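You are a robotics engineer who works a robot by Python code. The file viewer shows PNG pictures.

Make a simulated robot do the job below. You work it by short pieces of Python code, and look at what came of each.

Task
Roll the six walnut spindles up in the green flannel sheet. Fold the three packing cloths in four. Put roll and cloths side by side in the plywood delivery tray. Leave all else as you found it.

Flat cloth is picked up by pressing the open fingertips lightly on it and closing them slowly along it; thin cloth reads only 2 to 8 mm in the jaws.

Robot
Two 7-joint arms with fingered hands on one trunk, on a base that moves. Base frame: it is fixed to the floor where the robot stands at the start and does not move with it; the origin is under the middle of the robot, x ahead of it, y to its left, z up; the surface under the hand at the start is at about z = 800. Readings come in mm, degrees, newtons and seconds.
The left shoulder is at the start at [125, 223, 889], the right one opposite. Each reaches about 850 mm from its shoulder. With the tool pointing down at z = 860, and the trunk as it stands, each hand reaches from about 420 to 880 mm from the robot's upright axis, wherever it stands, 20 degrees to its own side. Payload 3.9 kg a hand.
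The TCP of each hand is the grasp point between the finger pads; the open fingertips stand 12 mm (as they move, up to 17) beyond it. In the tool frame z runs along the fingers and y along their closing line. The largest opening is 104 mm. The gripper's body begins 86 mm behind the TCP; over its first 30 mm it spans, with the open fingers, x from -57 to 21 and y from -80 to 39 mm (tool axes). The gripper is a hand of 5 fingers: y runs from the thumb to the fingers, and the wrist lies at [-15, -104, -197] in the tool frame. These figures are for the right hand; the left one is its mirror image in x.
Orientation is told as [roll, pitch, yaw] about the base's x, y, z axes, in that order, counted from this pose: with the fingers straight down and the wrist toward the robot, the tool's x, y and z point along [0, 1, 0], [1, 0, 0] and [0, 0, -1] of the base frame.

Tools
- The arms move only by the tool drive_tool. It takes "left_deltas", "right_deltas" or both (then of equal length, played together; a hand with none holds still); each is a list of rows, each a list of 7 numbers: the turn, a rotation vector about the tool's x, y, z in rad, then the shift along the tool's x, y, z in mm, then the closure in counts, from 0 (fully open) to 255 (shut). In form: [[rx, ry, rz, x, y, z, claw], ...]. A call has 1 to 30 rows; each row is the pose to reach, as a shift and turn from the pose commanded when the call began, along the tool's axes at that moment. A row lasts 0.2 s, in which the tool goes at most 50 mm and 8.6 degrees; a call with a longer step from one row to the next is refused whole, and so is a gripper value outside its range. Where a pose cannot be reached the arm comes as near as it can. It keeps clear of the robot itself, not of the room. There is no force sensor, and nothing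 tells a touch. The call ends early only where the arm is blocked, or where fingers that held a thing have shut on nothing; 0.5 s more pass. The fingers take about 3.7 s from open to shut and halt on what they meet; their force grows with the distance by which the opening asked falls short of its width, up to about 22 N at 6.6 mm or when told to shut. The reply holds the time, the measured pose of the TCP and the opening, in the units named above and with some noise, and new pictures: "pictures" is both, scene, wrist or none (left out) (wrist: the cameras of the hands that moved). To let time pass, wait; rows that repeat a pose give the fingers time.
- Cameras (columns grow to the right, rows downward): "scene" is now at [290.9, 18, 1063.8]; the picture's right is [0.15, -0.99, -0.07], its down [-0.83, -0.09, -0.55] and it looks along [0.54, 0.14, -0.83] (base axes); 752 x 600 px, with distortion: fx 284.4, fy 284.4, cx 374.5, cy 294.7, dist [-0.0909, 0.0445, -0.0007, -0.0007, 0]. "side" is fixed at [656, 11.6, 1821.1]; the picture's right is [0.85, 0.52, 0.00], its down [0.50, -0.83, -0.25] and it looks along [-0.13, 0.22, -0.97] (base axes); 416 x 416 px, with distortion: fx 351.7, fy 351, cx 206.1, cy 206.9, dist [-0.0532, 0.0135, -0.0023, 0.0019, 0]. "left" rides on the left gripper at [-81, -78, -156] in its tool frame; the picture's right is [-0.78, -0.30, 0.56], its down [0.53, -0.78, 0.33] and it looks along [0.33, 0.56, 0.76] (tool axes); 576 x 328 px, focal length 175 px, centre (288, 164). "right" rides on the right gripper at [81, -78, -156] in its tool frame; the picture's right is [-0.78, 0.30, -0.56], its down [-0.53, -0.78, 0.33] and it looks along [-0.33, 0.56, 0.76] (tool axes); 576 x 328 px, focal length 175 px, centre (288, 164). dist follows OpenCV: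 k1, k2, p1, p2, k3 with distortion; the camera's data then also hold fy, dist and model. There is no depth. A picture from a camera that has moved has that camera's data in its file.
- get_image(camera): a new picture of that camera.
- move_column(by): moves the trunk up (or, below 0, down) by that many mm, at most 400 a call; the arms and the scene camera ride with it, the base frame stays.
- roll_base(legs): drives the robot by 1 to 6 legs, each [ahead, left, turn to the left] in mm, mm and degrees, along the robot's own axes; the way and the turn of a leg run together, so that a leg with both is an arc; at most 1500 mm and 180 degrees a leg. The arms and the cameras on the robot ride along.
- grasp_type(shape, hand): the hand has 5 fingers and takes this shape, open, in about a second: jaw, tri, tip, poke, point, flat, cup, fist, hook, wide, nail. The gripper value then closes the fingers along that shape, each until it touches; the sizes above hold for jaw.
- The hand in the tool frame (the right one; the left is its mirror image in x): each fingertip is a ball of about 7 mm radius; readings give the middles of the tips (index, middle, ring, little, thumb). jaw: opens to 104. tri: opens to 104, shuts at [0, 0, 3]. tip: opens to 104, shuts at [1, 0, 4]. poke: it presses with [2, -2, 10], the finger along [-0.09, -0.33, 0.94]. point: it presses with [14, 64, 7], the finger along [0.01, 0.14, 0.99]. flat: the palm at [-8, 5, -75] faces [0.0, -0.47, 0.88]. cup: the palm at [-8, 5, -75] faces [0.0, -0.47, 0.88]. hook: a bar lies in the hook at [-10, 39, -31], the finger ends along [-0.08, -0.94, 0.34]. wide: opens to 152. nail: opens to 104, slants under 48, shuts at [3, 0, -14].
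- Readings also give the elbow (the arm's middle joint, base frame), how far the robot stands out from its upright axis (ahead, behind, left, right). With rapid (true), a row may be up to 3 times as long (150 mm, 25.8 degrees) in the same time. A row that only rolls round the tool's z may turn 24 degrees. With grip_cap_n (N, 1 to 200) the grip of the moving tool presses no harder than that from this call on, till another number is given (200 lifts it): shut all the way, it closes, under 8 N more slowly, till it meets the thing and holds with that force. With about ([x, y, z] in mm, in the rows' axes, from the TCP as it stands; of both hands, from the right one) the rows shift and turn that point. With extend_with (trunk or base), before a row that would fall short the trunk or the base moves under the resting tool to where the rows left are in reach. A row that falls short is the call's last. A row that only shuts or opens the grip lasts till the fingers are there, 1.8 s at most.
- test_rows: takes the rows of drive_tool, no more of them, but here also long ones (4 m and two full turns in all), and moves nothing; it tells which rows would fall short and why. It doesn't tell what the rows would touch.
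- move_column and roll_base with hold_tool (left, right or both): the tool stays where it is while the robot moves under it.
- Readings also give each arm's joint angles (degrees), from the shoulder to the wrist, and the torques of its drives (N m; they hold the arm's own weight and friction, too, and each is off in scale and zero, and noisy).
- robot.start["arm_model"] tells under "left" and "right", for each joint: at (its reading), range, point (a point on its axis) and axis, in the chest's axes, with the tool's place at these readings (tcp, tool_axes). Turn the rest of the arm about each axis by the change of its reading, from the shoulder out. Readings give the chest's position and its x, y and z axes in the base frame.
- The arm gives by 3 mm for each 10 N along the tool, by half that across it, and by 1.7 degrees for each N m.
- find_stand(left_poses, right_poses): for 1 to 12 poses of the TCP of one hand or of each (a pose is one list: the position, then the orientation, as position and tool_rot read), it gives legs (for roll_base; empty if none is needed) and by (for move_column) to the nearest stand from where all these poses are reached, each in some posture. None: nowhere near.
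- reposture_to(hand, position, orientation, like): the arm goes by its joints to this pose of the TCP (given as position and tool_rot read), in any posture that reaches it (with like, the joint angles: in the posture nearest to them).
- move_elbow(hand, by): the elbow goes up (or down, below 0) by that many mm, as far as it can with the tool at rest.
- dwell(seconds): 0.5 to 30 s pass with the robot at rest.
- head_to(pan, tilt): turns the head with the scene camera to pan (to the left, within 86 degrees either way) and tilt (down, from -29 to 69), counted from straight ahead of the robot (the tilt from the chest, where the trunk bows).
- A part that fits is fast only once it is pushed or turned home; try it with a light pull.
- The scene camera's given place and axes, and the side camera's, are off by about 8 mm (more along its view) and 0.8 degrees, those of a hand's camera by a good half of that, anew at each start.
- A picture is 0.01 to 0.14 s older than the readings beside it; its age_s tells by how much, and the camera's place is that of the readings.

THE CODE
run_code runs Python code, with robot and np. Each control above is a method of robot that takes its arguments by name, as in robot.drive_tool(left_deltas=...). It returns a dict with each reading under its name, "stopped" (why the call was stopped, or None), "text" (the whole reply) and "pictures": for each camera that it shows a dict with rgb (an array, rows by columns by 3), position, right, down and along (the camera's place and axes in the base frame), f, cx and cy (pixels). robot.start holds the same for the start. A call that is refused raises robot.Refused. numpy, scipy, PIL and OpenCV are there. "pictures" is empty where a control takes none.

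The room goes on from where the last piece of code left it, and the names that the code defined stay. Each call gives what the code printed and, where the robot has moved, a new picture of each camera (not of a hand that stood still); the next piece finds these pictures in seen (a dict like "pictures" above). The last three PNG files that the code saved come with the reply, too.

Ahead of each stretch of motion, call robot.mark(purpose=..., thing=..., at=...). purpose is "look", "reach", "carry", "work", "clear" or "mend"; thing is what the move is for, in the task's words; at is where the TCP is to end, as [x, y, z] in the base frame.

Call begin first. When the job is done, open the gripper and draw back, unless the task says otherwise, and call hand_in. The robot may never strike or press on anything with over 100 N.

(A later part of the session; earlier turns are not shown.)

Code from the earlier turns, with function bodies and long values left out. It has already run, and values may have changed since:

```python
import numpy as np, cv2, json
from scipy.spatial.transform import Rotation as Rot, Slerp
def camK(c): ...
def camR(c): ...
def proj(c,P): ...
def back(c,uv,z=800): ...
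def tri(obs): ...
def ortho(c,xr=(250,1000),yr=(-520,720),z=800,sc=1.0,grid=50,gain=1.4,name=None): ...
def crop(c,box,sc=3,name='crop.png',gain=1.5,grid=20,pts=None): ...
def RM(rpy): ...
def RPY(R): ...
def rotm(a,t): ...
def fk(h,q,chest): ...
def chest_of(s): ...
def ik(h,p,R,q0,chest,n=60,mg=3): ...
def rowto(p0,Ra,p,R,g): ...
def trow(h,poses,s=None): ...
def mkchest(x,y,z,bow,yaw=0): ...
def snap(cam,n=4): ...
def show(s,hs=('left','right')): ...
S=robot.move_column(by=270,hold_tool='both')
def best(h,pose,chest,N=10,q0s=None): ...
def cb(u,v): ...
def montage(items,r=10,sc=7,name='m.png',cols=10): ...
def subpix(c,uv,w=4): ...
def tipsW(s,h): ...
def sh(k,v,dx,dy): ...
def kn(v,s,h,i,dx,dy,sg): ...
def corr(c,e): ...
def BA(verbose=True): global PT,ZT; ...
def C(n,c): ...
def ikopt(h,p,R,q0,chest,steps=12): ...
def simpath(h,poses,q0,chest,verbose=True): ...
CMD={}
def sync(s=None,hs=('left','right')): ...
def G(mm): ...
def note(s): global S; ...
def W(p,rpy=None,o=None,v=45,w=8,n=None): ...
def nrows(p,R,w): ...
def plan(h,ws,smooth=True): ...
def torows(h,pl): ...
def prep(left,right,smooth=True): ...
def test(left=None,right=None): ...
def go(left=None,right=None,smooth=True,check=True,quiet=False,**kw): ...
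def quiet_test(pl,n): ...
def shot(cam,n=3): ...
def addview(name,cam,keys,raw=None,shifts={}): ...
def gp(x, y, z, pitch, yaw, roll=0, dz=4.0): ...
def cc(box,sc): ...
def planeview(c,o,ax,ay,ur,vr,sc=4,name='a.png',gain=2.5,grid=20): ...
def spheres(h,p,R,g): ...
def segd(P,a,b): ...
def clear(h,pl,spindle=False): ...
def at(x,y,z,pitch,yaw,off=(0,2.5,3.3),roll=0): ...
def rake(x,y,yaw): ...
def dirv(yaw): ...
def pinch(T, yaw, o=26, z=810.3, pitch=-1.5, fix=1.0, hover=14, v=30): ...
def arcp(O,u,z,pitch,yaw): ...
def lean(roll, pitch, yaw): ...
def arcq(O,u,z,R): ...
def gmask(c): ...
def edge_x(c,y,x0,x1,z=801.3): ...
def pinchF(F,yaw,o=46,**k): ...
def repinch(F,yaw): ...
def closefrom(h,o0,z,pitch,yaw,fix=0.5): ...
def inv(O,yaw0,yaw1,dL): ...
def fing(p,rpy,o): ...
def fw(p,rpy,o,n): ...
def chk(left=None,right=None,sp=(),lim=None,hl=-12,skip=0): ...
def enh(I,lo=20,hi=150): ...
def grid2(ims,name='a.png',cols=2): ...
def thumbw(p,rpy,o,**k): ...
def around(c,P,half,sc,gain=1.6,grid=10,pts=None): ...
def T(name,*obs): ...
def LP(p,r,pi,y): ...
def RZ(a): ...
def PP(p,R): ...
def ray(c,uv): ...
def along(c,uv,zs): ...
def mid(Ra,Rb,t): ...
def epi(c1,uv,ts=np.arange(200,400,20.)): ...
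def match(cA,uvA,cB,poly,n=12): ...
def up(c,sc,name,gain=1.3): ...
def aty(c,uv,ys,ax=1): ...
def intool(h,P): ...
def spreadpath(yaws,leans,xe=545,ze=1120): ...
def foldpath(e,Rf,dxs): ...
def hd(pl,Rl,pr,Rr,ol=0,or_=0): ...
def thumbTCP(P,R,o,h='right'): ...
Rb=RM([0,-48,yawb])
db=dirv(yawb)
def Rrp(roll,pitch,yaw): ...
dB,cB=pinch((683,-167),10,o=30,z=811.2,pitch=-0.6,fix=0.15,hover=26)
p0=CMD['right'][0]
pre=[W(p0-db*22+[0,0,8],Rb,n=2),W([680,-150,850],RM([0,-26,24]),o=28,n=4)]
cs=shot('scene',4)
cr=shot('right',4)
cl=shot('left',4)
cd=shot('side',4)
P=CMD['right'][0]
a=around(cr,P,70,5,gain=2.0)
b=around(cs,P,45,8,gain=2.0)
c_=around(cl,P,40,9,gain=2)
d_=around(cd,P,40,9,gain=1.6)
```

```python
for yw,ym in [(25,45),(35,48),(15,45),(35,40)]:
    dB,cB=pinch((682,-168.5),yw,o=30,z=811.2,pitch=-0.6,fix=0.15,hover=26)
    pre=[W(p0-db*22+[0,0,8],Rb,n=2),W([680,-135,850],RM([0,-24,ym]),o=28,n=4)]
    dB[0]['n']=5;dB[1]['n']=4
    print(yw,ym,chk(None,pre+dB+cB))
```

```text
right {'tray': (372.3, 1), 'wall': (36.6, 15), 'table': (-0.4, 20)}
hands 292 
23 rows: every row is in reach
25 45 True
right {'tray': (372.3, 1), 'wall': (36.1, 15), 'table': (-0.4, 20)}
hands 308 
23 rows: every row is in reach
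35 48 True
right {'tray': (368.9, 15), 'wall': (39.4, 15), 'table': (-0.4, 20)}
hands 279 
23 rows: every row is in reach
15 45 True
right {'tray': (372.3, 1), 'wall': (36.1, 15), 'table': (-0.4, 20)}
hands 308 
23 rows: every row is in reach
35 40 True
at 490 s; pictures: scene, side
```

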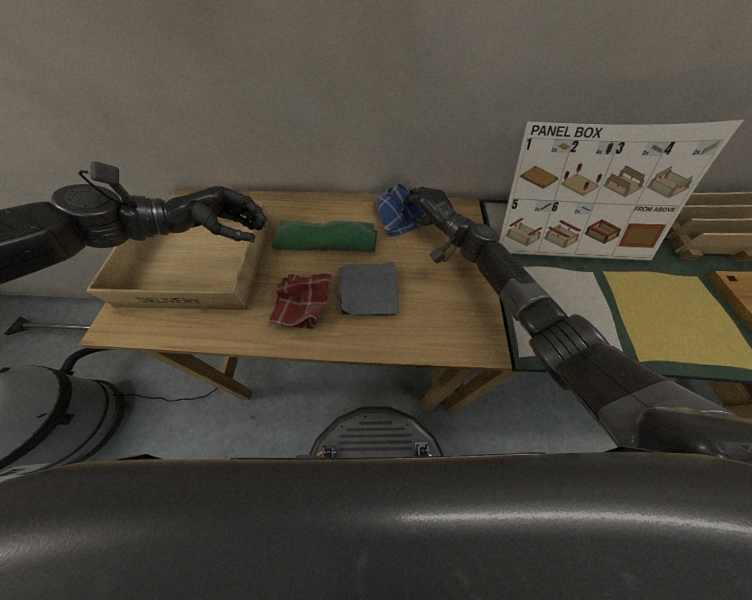

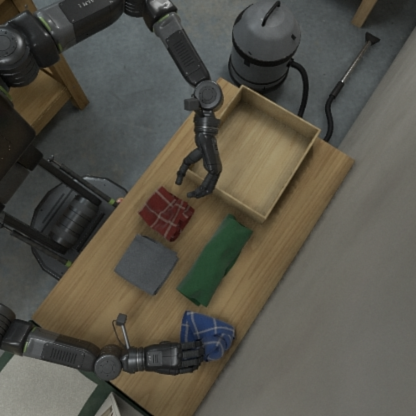

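```python
robot.mark(purpose='mend',thing='blue packing cloth, corner',at=[703,-161,811])
dB,cB=pinch((682,-168.5),20,o=30,z=811.2,pitch=-0.6,fix=0.15,hover=30)
pre=[W(p0-db*22+[0,0,8],Rb,n=2),W([680,-135,852],RM([0,-24,42]),o=28,n=4)]
dB[0]['n']=5;dB[1]['n']=4
if chk(None,pre+dB+cB): s=go(None,pre+dB[:1])
cs=shot('scene',4); cr=shot('right',4); cl=shot('left',4);cd=shot('side',4)
P=np.array([700,-150,812]);pts=np.array([[682,-165,802],[705,-177,812],[699,-97,805]])
a=around(cr,P,60,6,gain=2.2,pts=pts);b=around(cs,P,36,10,gain=2.0,pts=pts);c_=around(cl,P,30,12,gain=2,pts=pts);d_=around(cd,P,36,10,gain=1.6,pts=pts)
grid2([a,b,c_,d_],'g.png')
```

```text
right {'tray': (372.3, 1), 'wall': (37.7, 15), 'table': (-0.4, 20)}
hands 285 
23 rows: every row is in reach
right t 492.9 [703.5, -160.3, 842.0] err [0.4 0.5 0.8] [-0.3, -0.5, 20.0] open 28.8 q [97, 13, -147, 54, 128, -15, 8] tq [28.92, -0.07, 3.18, -6.18, -0.11, 0.91, 0.02]
at 493 s; pictures: scene, right, side, g.png
```

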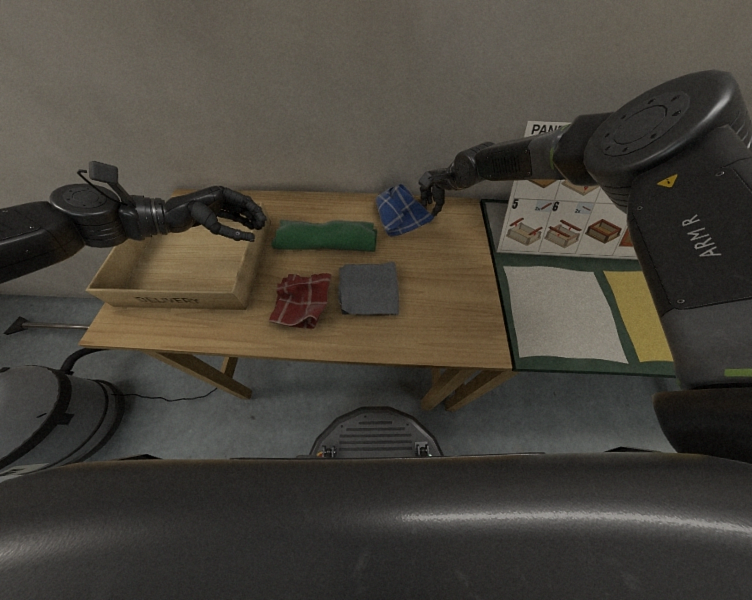

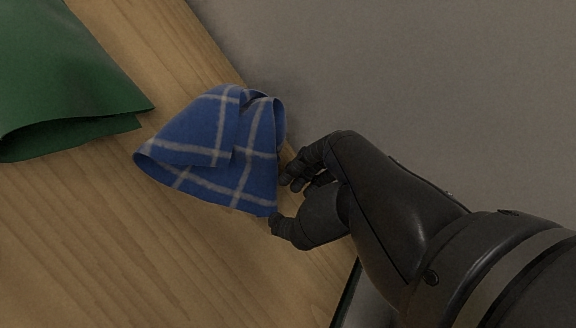

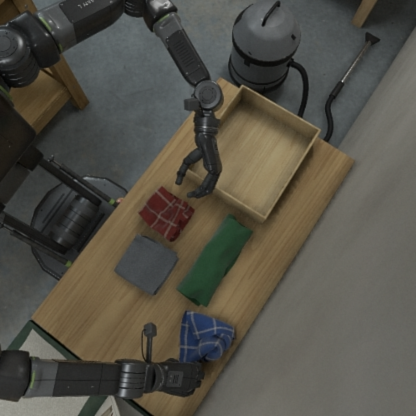

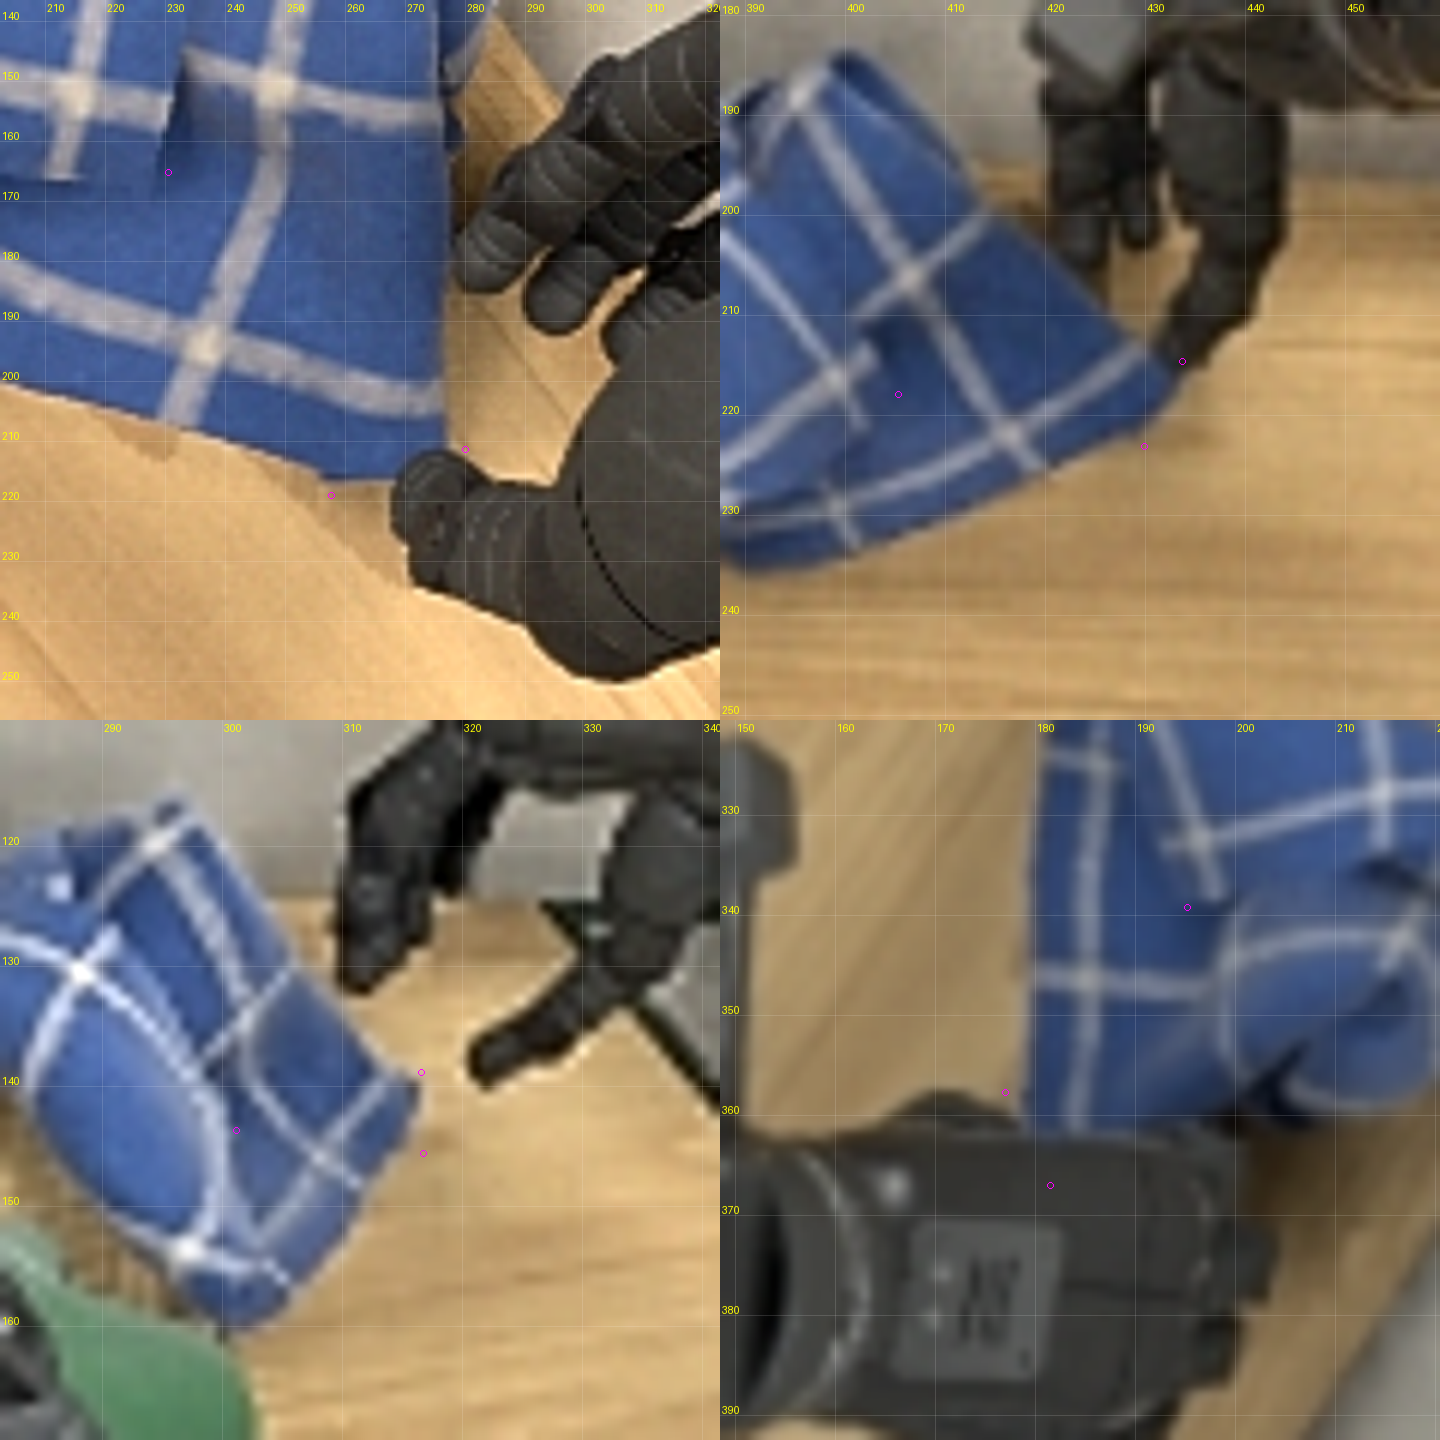

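```python
dB,cB=pinch((683,-166.5),20,o=30,z=811.2,pitch=-0.6,fix=0.15,hover=30)
dB[1]['n']=5
s=go(None,dB[1:])
s=go(None,cB,smooth=False,grip_cap_n=200)
print(S['right_fingertips'])
robot.mark(purpose='carry',thing='blue packing cloth',at=[560,-110,1170])
s=go(None,[W(CMD['right'][0]+[-12,0,55],RM([0,-0.6,20]),n=4)])
cs=shot('scene',4); cr=shot('right',4); cl=shot('left',4);cd=shot('side',4)
P=CMD['right'][0]
a=around(cr,P,70,5,gain=2.0);b=around(cs,P,45,8,gain=2.0);c_=around(cl,P,40,9,gain=2);d_=around(cd,P,40,9,gain=1.6)
grid2([a,b,c_,d_],'g.png')
```

```text
right t 494.3 [704.4, -158.0, 812.9] err [0.3 0.8 1.7] [-0.3, -0.6, 20.0] open 29.0 q [90, 14, -139, 49, 118, -17, 11] tq [27.15, -0.02, 2.69, -4.74, -0.25, 0.87, 0.01]
right t 496.3 [693.4, -162.2, 813.2] err [0.1 0.6 2. ] [-0.4, -0.5, 20.0] open 0.0 q [89, 18, -130, 54, 99, -20, 22] tq [24.91, 0.2, 3.16, -3.35, -0.17, 0.58, -0.13]
[[3.0, 3.5, 3.5], [-10.2, -1.5, 2.6], [-27.1, -0.2, 0.2], [-42.8, 2.5, -12.1], [-1.9, -7.2, 3.9]]
right t 498.0 [681.7, -162.0, 866.8] err [0.4 0.8 0.6] [-0.4, -0.5, 19.9] open 0.0 q [94, 25, -124, 65, 87, -27, 31] tq [27.68, -0.45, 5.2, -3.38, -0.16, 0.72, -0.11]
at 498 s; pictures: scene, right, side, g.png
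```

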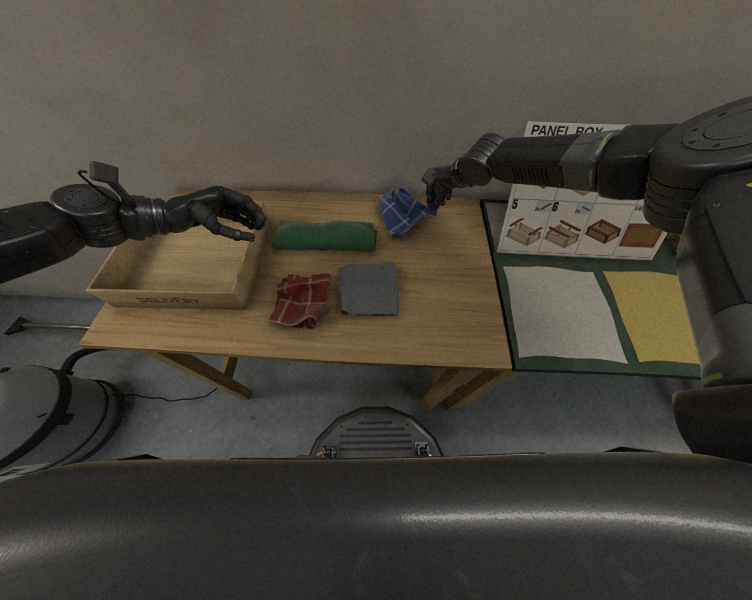

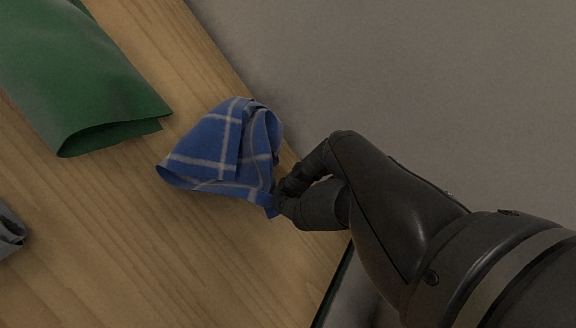

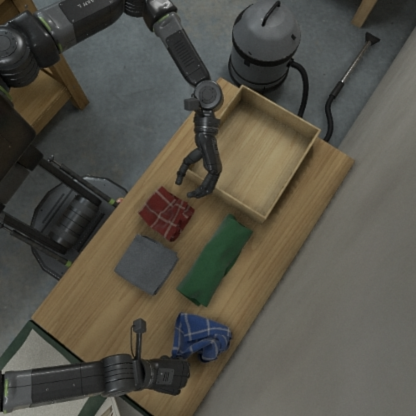

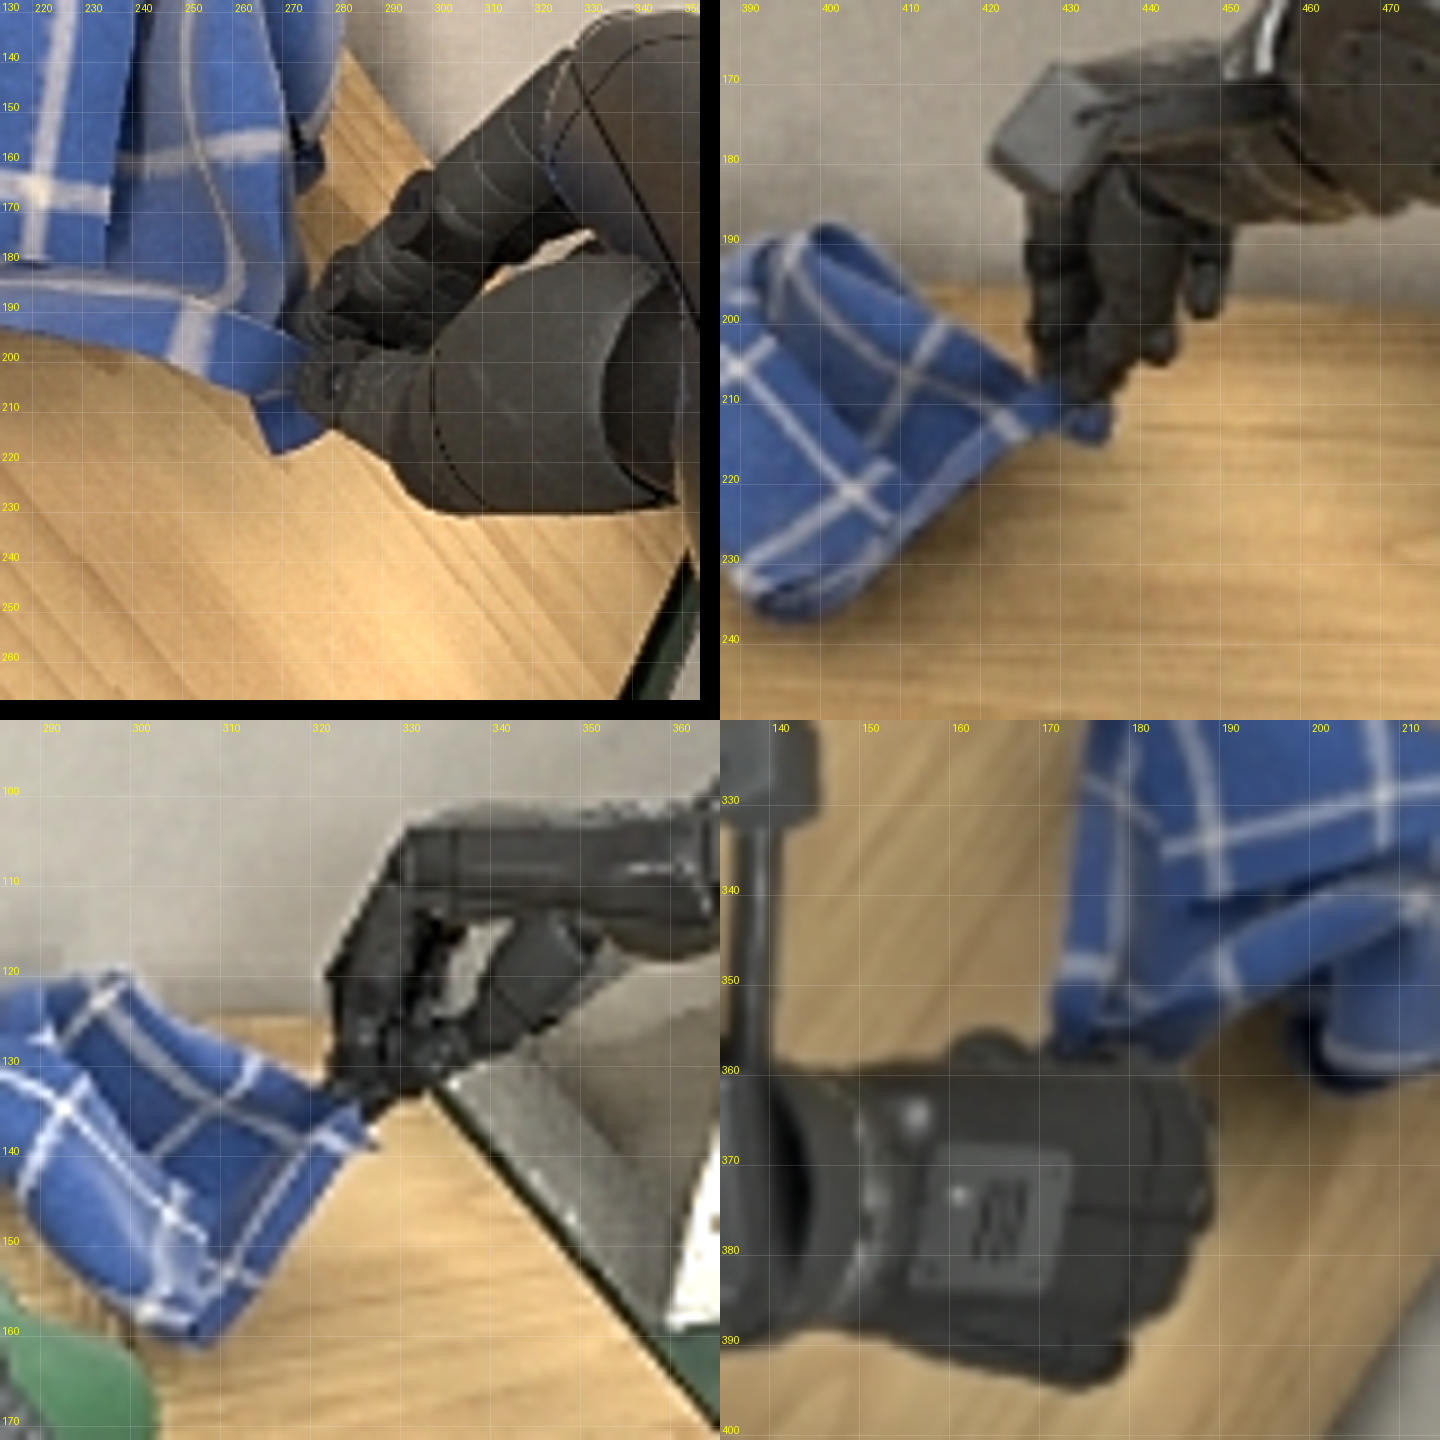

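```python
R_=[W([665,-152,1000],RM([0,-2,20]),n=5),W([620,-130,1140],RZ(20)@lean(-6,-3,0),n=5),W([560,-85,1185],RZ(20)@lean(-15,0,0),n=4),W([520,-45,1190],RZ(20)@lean(-20,0,0),n=4)]
L=[W([480,215,1000],n=8),W([505,130,985],RZ(-8)@lean(-72,0,0),n=10)]
ok=chk(L,R_);print(ok)
if ok: s=go(L,R_)
import time;time.sleep(1.5)
cs=shot('scene',4); cr=shot('right',4); cl=shot('left',4);cd=shot('side',4)
crop(cs,(320,90,460,300),6,'s.png',gain=1.8,grid=20)
up(cl,2.5,'l.png',1.6);up(cr,2.5,'r.png',1.6)
```

```text
left {'tray': (90.3, 18), 'wall': (262.3, 18), 'table': (139.2, 18)}
right {'tray': (401.5, 1), 'wall': (69.9, 1), 'table': (68.0, 1)}
hands 237 
18 rows: every row is in reach
True
left t 502.3 [505.4, 130.0, 984.6] err [ 0.4  0.  -0.4] [-72.1, 0.0, -8.1] open 29.2 q [55, 63, -73, 102, 154, -21, -9] tq [12.73, 5.05, 7.21, 1.55, 0.34, 0.12, -0.04]
right t 502.3 [519.9, -43.1, 1189.9] err [-0.1  1.9 -0.1] [-20.0, 0.2, 20.1] open 0.0 q [137, 16, -113, 97, 91, -71, 52] tq [19.45, 1.27, 4.95, -6.44, -0.76, 0.13, -0.03]
at 505 s; pictures: scene, right, left, side, s.png, l.png, r.png
```

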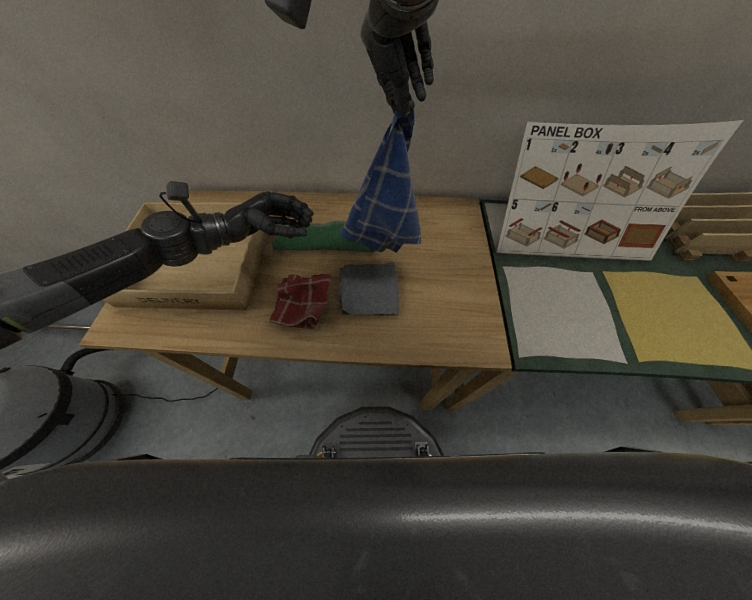

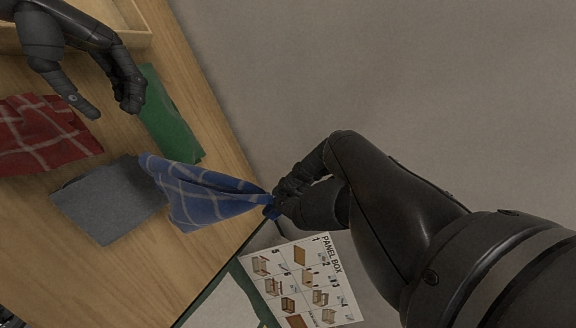

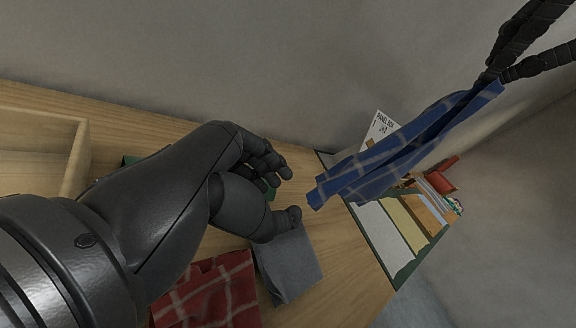

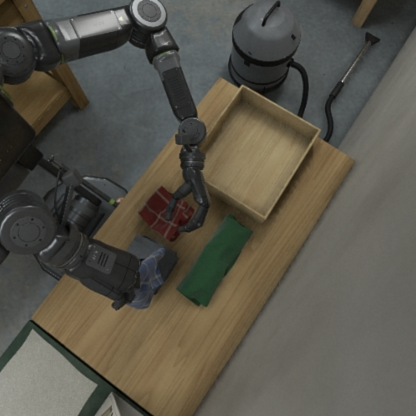

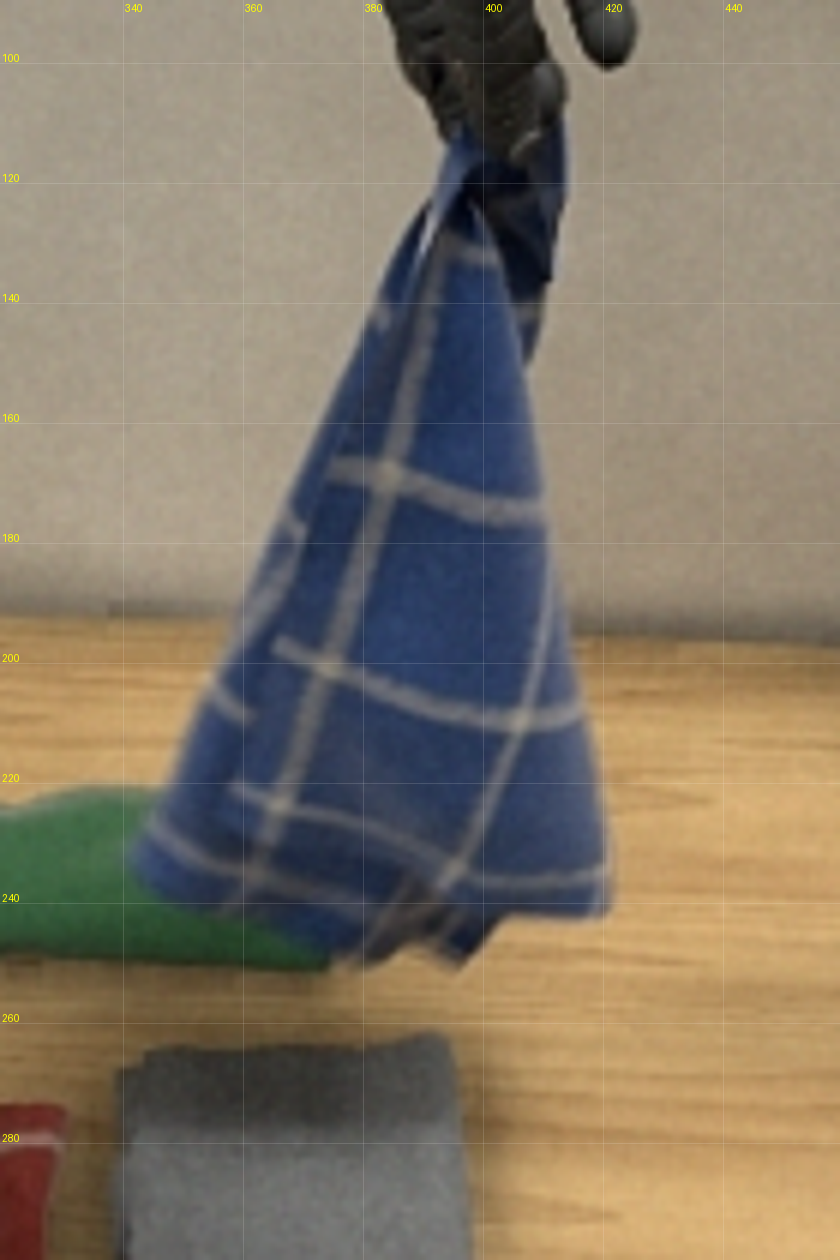

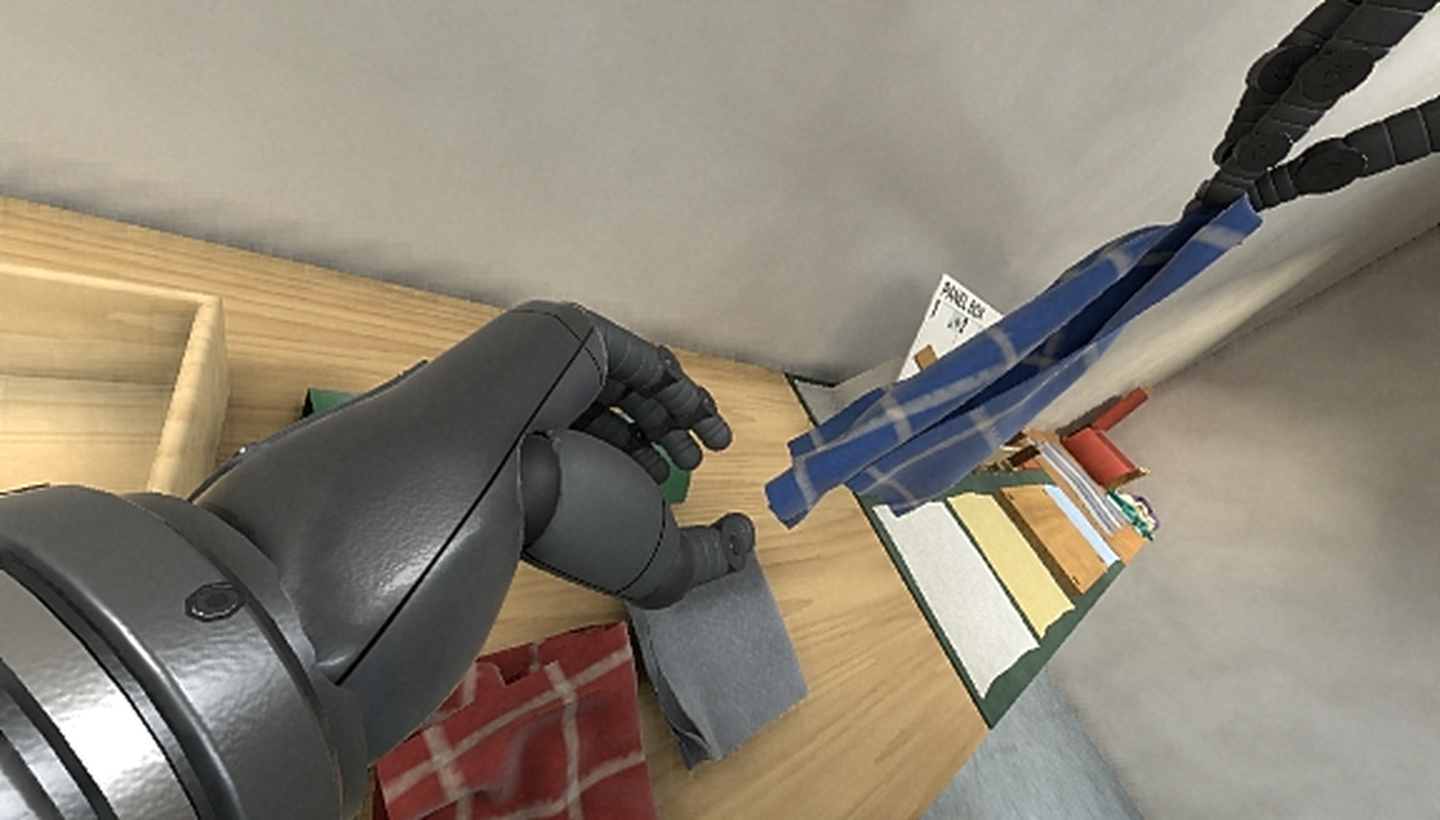

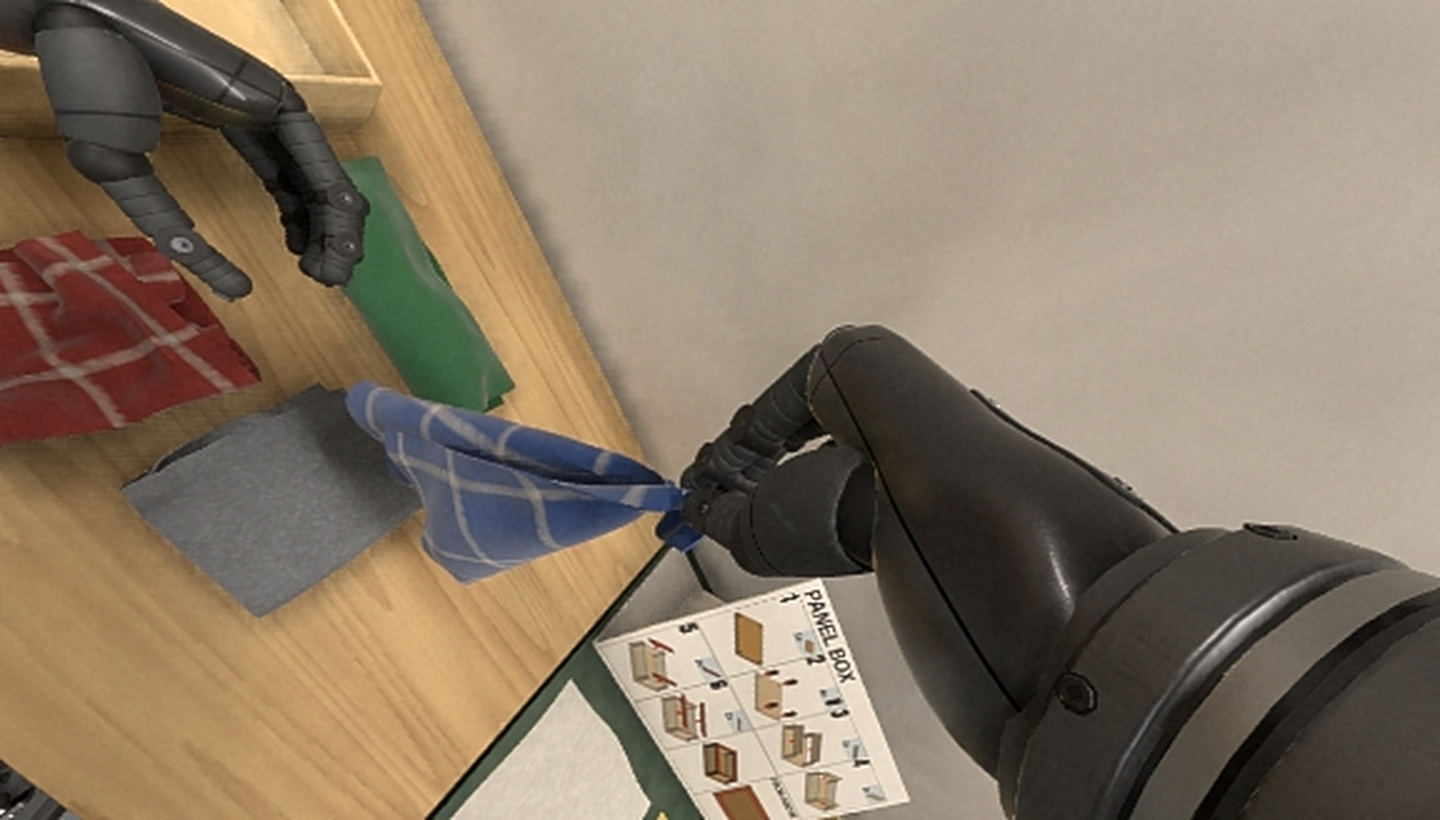

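```python
time.sleep(1.0)
cs=shot('scene',6); cr=shot('right',6); cl=shot('left',6);cd=shot('side',6)
a=crop(cs,(335,170,430,260),7.5,None,gain=2.4,grid=10)
b=crop(cr,(130,140,230,240),7,None,gain=2.0,grid=10)
c_=crop(cl,(298,120,418,220),6,None,gain=2.4,grid=10)
d_=crop(cd,(115,235,185,315),8,None,gain=1.8,grid=10)
grid2([a,b,c_,d_],'g.png')
```

```text
at 505 s; pictures: g.png
```

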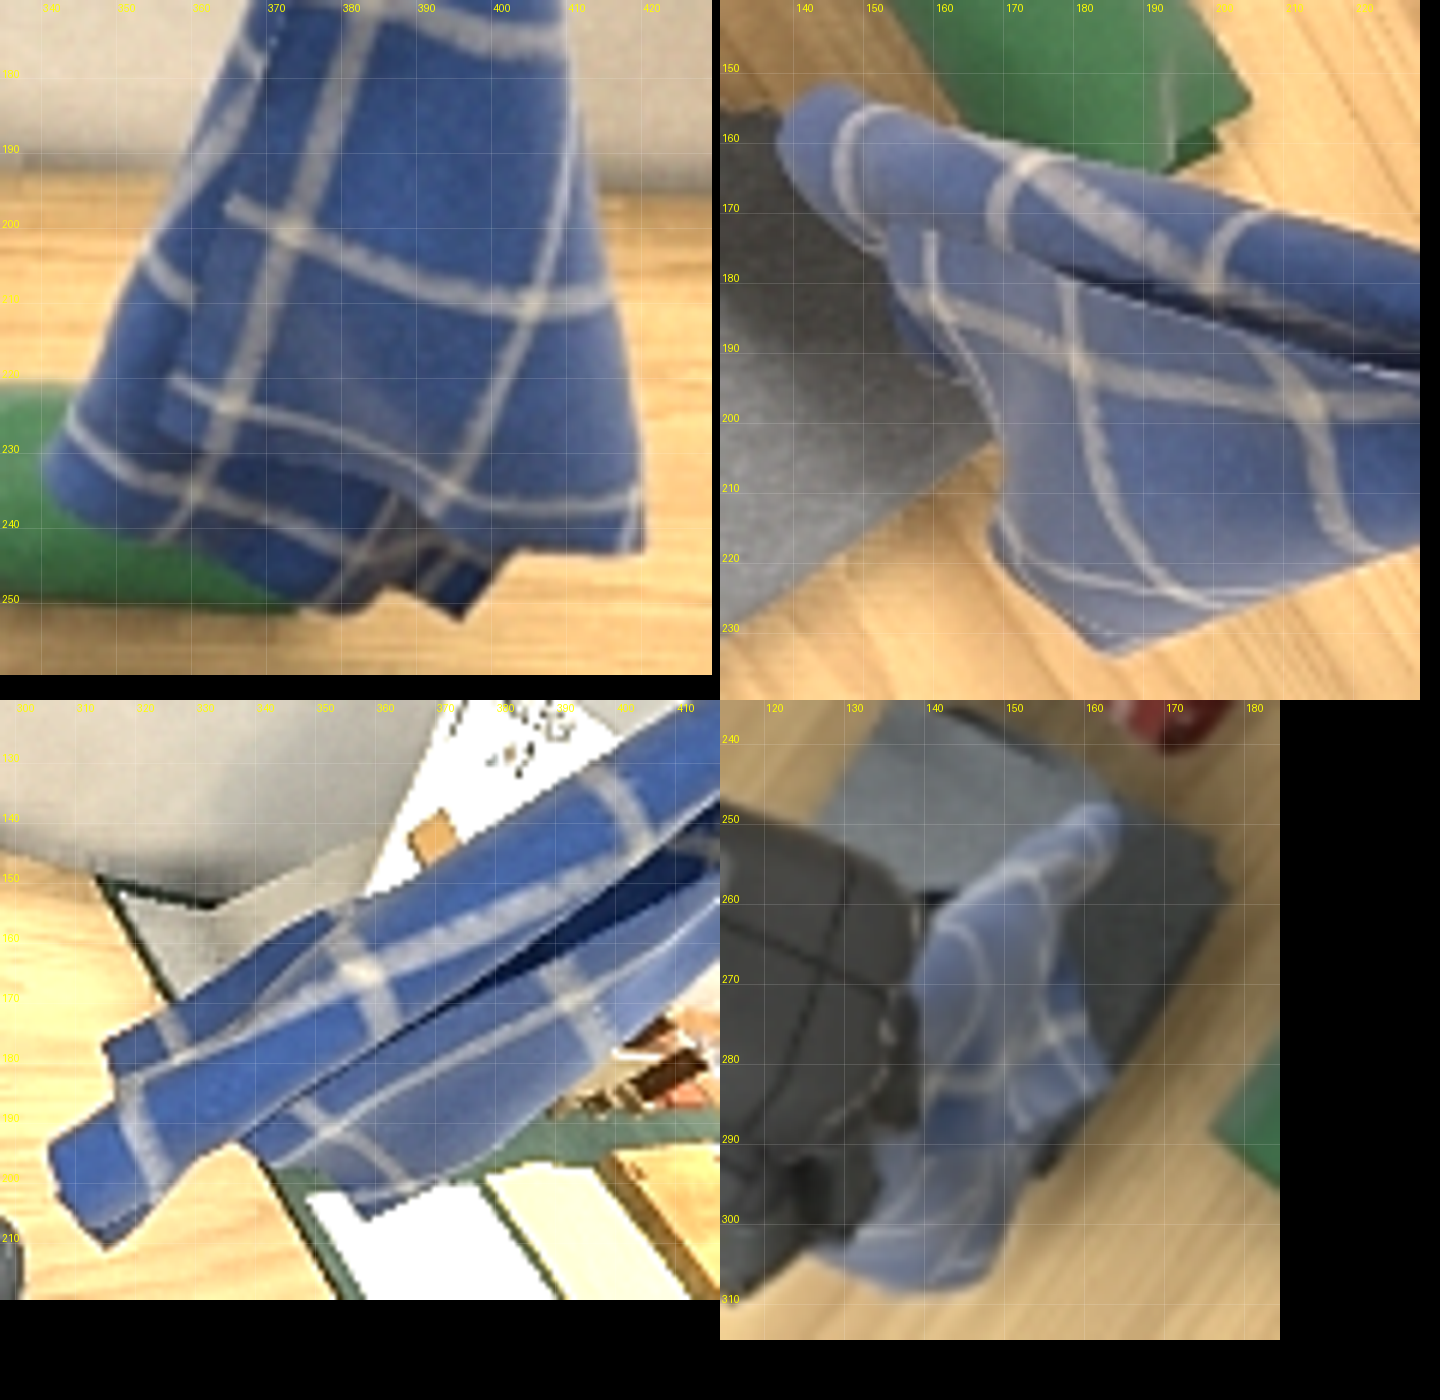

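```python
K=T('K1',(cs,(355,227.5)),(cr,(153.5,171.5)),(cl,(337.5,193.5)))
X=T('X11',(cs,(365,223.7)),(cr,(160,183)),(cl,(351,192)))
E1=T('edge stripe1',(cs,(357,220.5)),(cr,(159.7,172.5)),(cl,(347,186.5)))
E2=T('edge stripe2',(cs,(365,197)),(cr,(179,179.5)),(cl,(389,163)))
X2=T('X2',(cs,(373,201)),(cr,(180.5,192)),(cl,(393,170.5)))
X3=T('X lower next',(cs,(394,235)),(cr,(171,219.5)))
Lb=T('lobe tip',(cs,(341,233)),(cr,(139,157)),(cl,(310,203)))
Lc=T('lobe cross',(cs,(360.5,235.5)),(cr,(152,175)))
print(match(cs,(355,204),cl,[(353,156),(358,166),(362,176)]))
print(match(cs,(344,225),cl,[(318,183),(321,193),(324,202)]))
```

```text
K1 [498.1  30.2 980.1] [0.7, 0.2, 0.6]
X11 [493.3  11.5 991.5] [1.8, 1.2, 0.9]
edge stripe1 [499.4  25.7 996.4] [0.2, 0.2, 0.4]
edge stripe2 [ 495.9   10.1 1054.5] [0.8, 1.2, 1.1]
X2 [ 488.9   -4.4 1050.5] [0.9, 0.7, 0.5]
X lower next [473.4 -44.2 985.4] [1.5, 1.5]
lobe tip [503.6  59.7 953.9] [2.9, 1.5, 2.1]
lobe cross [501.5  22.8 952.1] [2.1, 2.1]
(array([ 510.2,   28. , 1026.3]), 0.1, array([359., 168.]))
(array([511.8,  52.4, 972.3]), 0.2, array([320., 189.]))
at 505 s; pictures: none, as the robot has not moved
```

```python
cd=shot('side',12)
print(T('K3?',(cd,(163.5,281)),(cl,(314.5,177))))
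print(T('K3 stripe?',(cd,(160.5,274.5)),(cl,(324,170))))
print(T('C3',(cs,(396,252)),(cd,(154,294))))
for uv in [(163.5,281),(157,264),(155,290),(160.5,274.5)]:
    o=np.array(cd['position']);d=ray(cd,uv)[0]
    P=np.array([o+d*(z-o[2])/d[2] for z in (880,910,940,970,1000)]);print(uv,P.round(0).tolist(),proj(cl,P).round(0).tolist())
crop(cd,(125,240,180,315),16,'d.png',gain=2.0,grid=10)
crop(cl,(298,70,510,220),7,'l.png',gain=2.2,grid=20)
```

```text
K3? [554.5  -6.1 938.5] [1.0, 1.0]
[554.45039671  -6.05117785 938.53189411]
K3 stripe? [545.7   4.8 969.6] [3.4, 3.4]
[545.68455006   4.78177818 969.56723593]
C3 [540.3 -55.  852.2] [4.1, 4.1]
[540.27272715 -54.99518904 852.22892412]
(163.5, 281) [[547.0, -8.0, 880.0], [550.0, -7.0, 910.0], [554.0, -6.0, 940.0], [557.0, -6.0, 970.0], [561.0, -5.0, 1000.0]] [[298.0, 197.0], [307.0, 187.0], [316.0, 177.0], [326.0, 166.0], [337.0, 153.0]]
(157, 264) [[508.0, 21.0, 880.0], [512.0, 21.0, 910.0], [517.0, 20.0, 940.0], [522.0, 20.0, 970.0], [526.0, 20.0, 1000.0]] [[297.0, 217.0], [306.0, 207.0], [317.0, 196.0], [328.0, 184.0], [341.0, 170.0]]
(155, 290) [[540.0, -39.0, 880.0], [544.0, -37.0, 910.0], [548.0, -36.0, 940.0], [551.0, -34.0, 970.0], [555.0, -33.0, 1000.0]] [[309.0, 198.0], [317.0, 189.0], [326.0, 180.0], [336.0, 169.0], [347.0, 157.0]]
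(160.5, 274.5) [[531.0, 3.0, 880.0], [535.0, 3.0, 910.0], [539.0, 3.0, 940.0], [543.0, 3.0, 970.0], [547.0, 4.0, 1000.0]] [[298.0, 205.0], [307.0, 195.0], [317.0, 184.0], [327.0, 173.0], [339.0, 160.0]]
at 505 s; pictures: d.png, l.png
```

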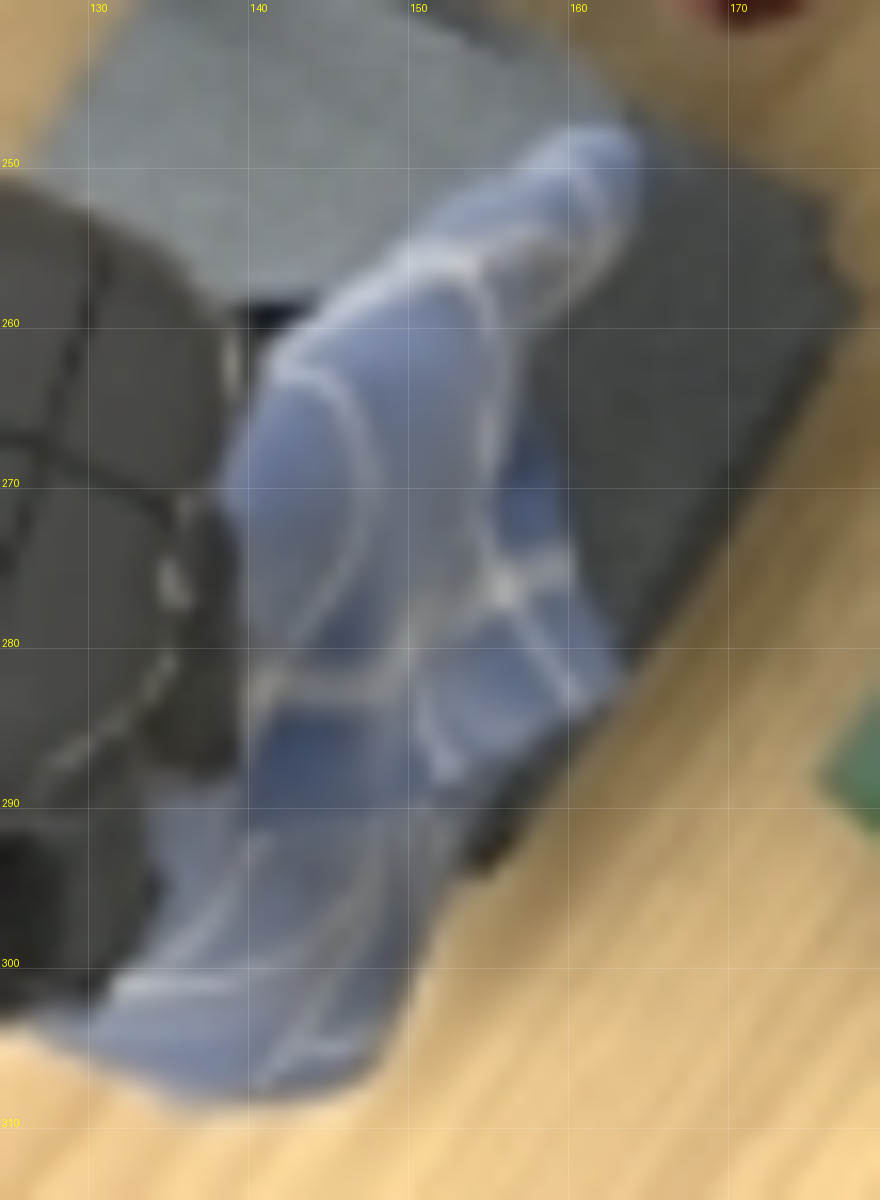

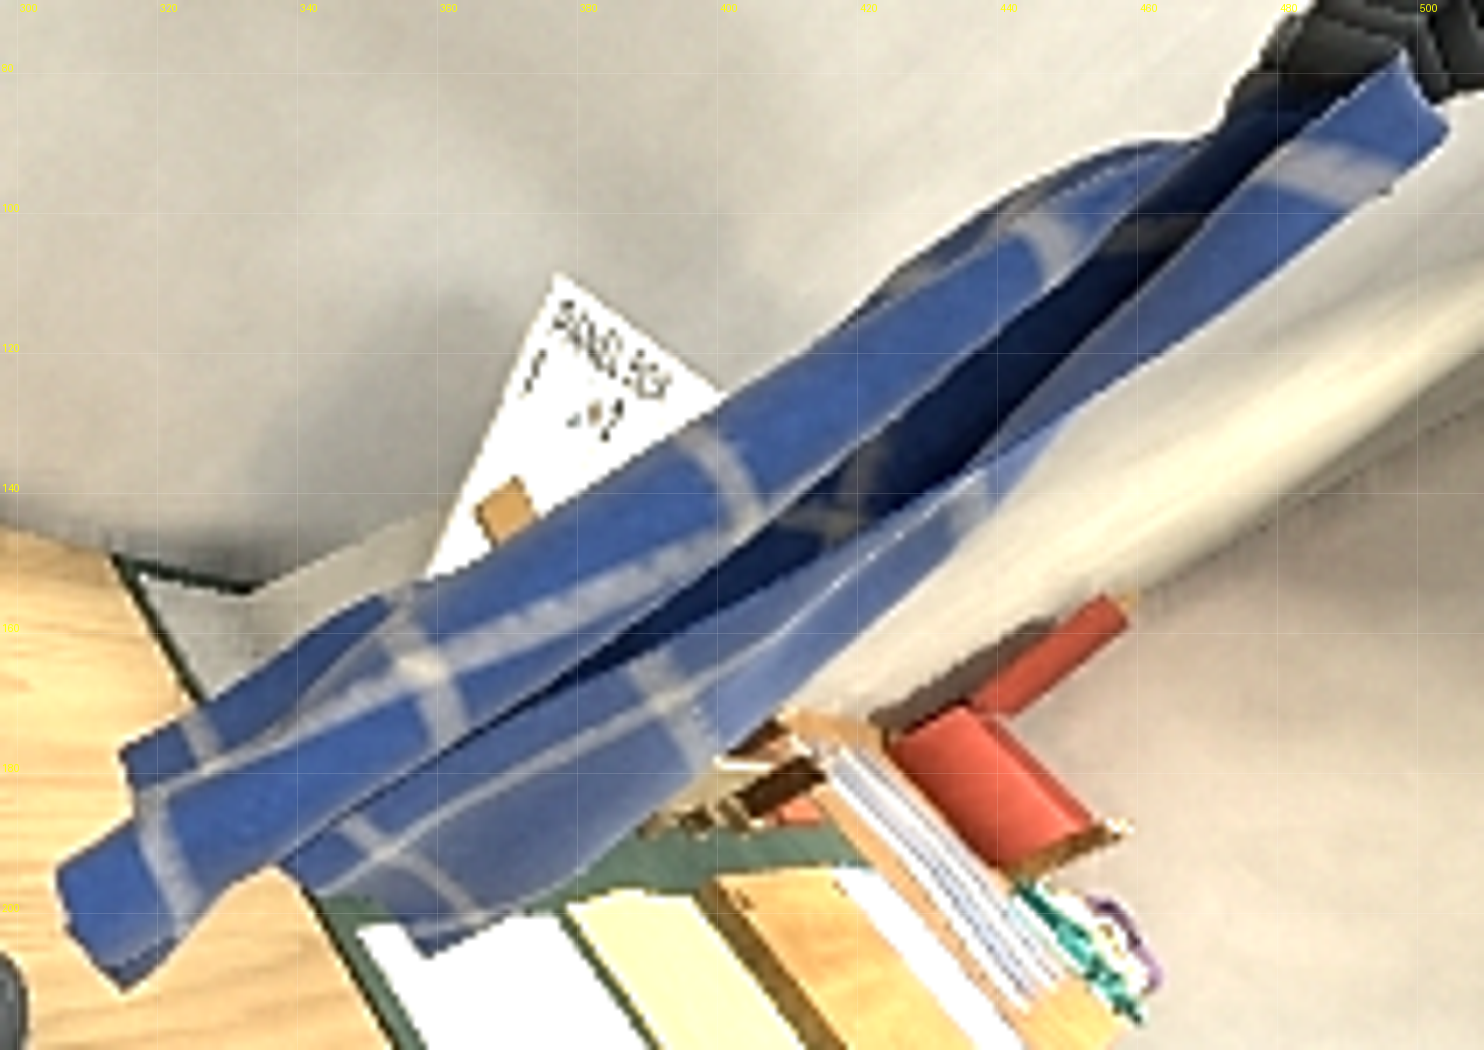

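```python
robot.mark(purpose='reach',thing='blue packing cloth, first corner',at=[484,-10,952])
R_=[W([520,-45,1200],RZ(108)@lean(-20,0,0),w=6)]
L=[W([505,130,985],n=5),W([522,70,965],RZ(-25)@lean(-74,0,0),o=28,n=10)]
ok=chk(L,R_);print(ok)
if ok: s=go(L,R_)
time.sleep(2.5)
cs=shot('scene',5); cr=shot('right',5); cl=shot('left',5);cd=shot('side',6)
P=np.array([484,-10,965])
a=around(cs,P,50,7,gain=2.4);b=around(cr,P,50,7,gain=2.0);c_=around(cl,P,60,6,gain=2.2);d_=around(cd,P,40,9,gain=1.8)
grid2([a,b,c_,d_],'g.png')
```

```text
left {'tray': (75.4, 15), 'wall': (224.8, 15), 'table': (118.3, 15)}
right {'tray': (441.8, 1), 'wall': (240.2, 3), 'table': (376.8, 1)}
hands 230 
15 rows: every row is in reach
True
left t 509.1 [522.7, 70.8, 965.2] err [0.7 0.8 0.2] [-74.3, -0.2, -24.8] open 29.2 q [51, 44, -61, 82, 141, -45, -5] tq [14.75, 4.23, 7.03, 2.44, 0.81, 0.13, -0.06]
right t 509.1 [520.0, -43.4, 1200.0] err [0.  1.6 0. ] [-20.1, 0.2, 107.9] open 0.0 q [112, 32, -86, 84, 126, -70, -60] tq [24.47, -0.97, 6.24, -3.06, 0.35, 0.88, -0.01]
at 509 s; pictures: scene, right, left, side, g.png
```

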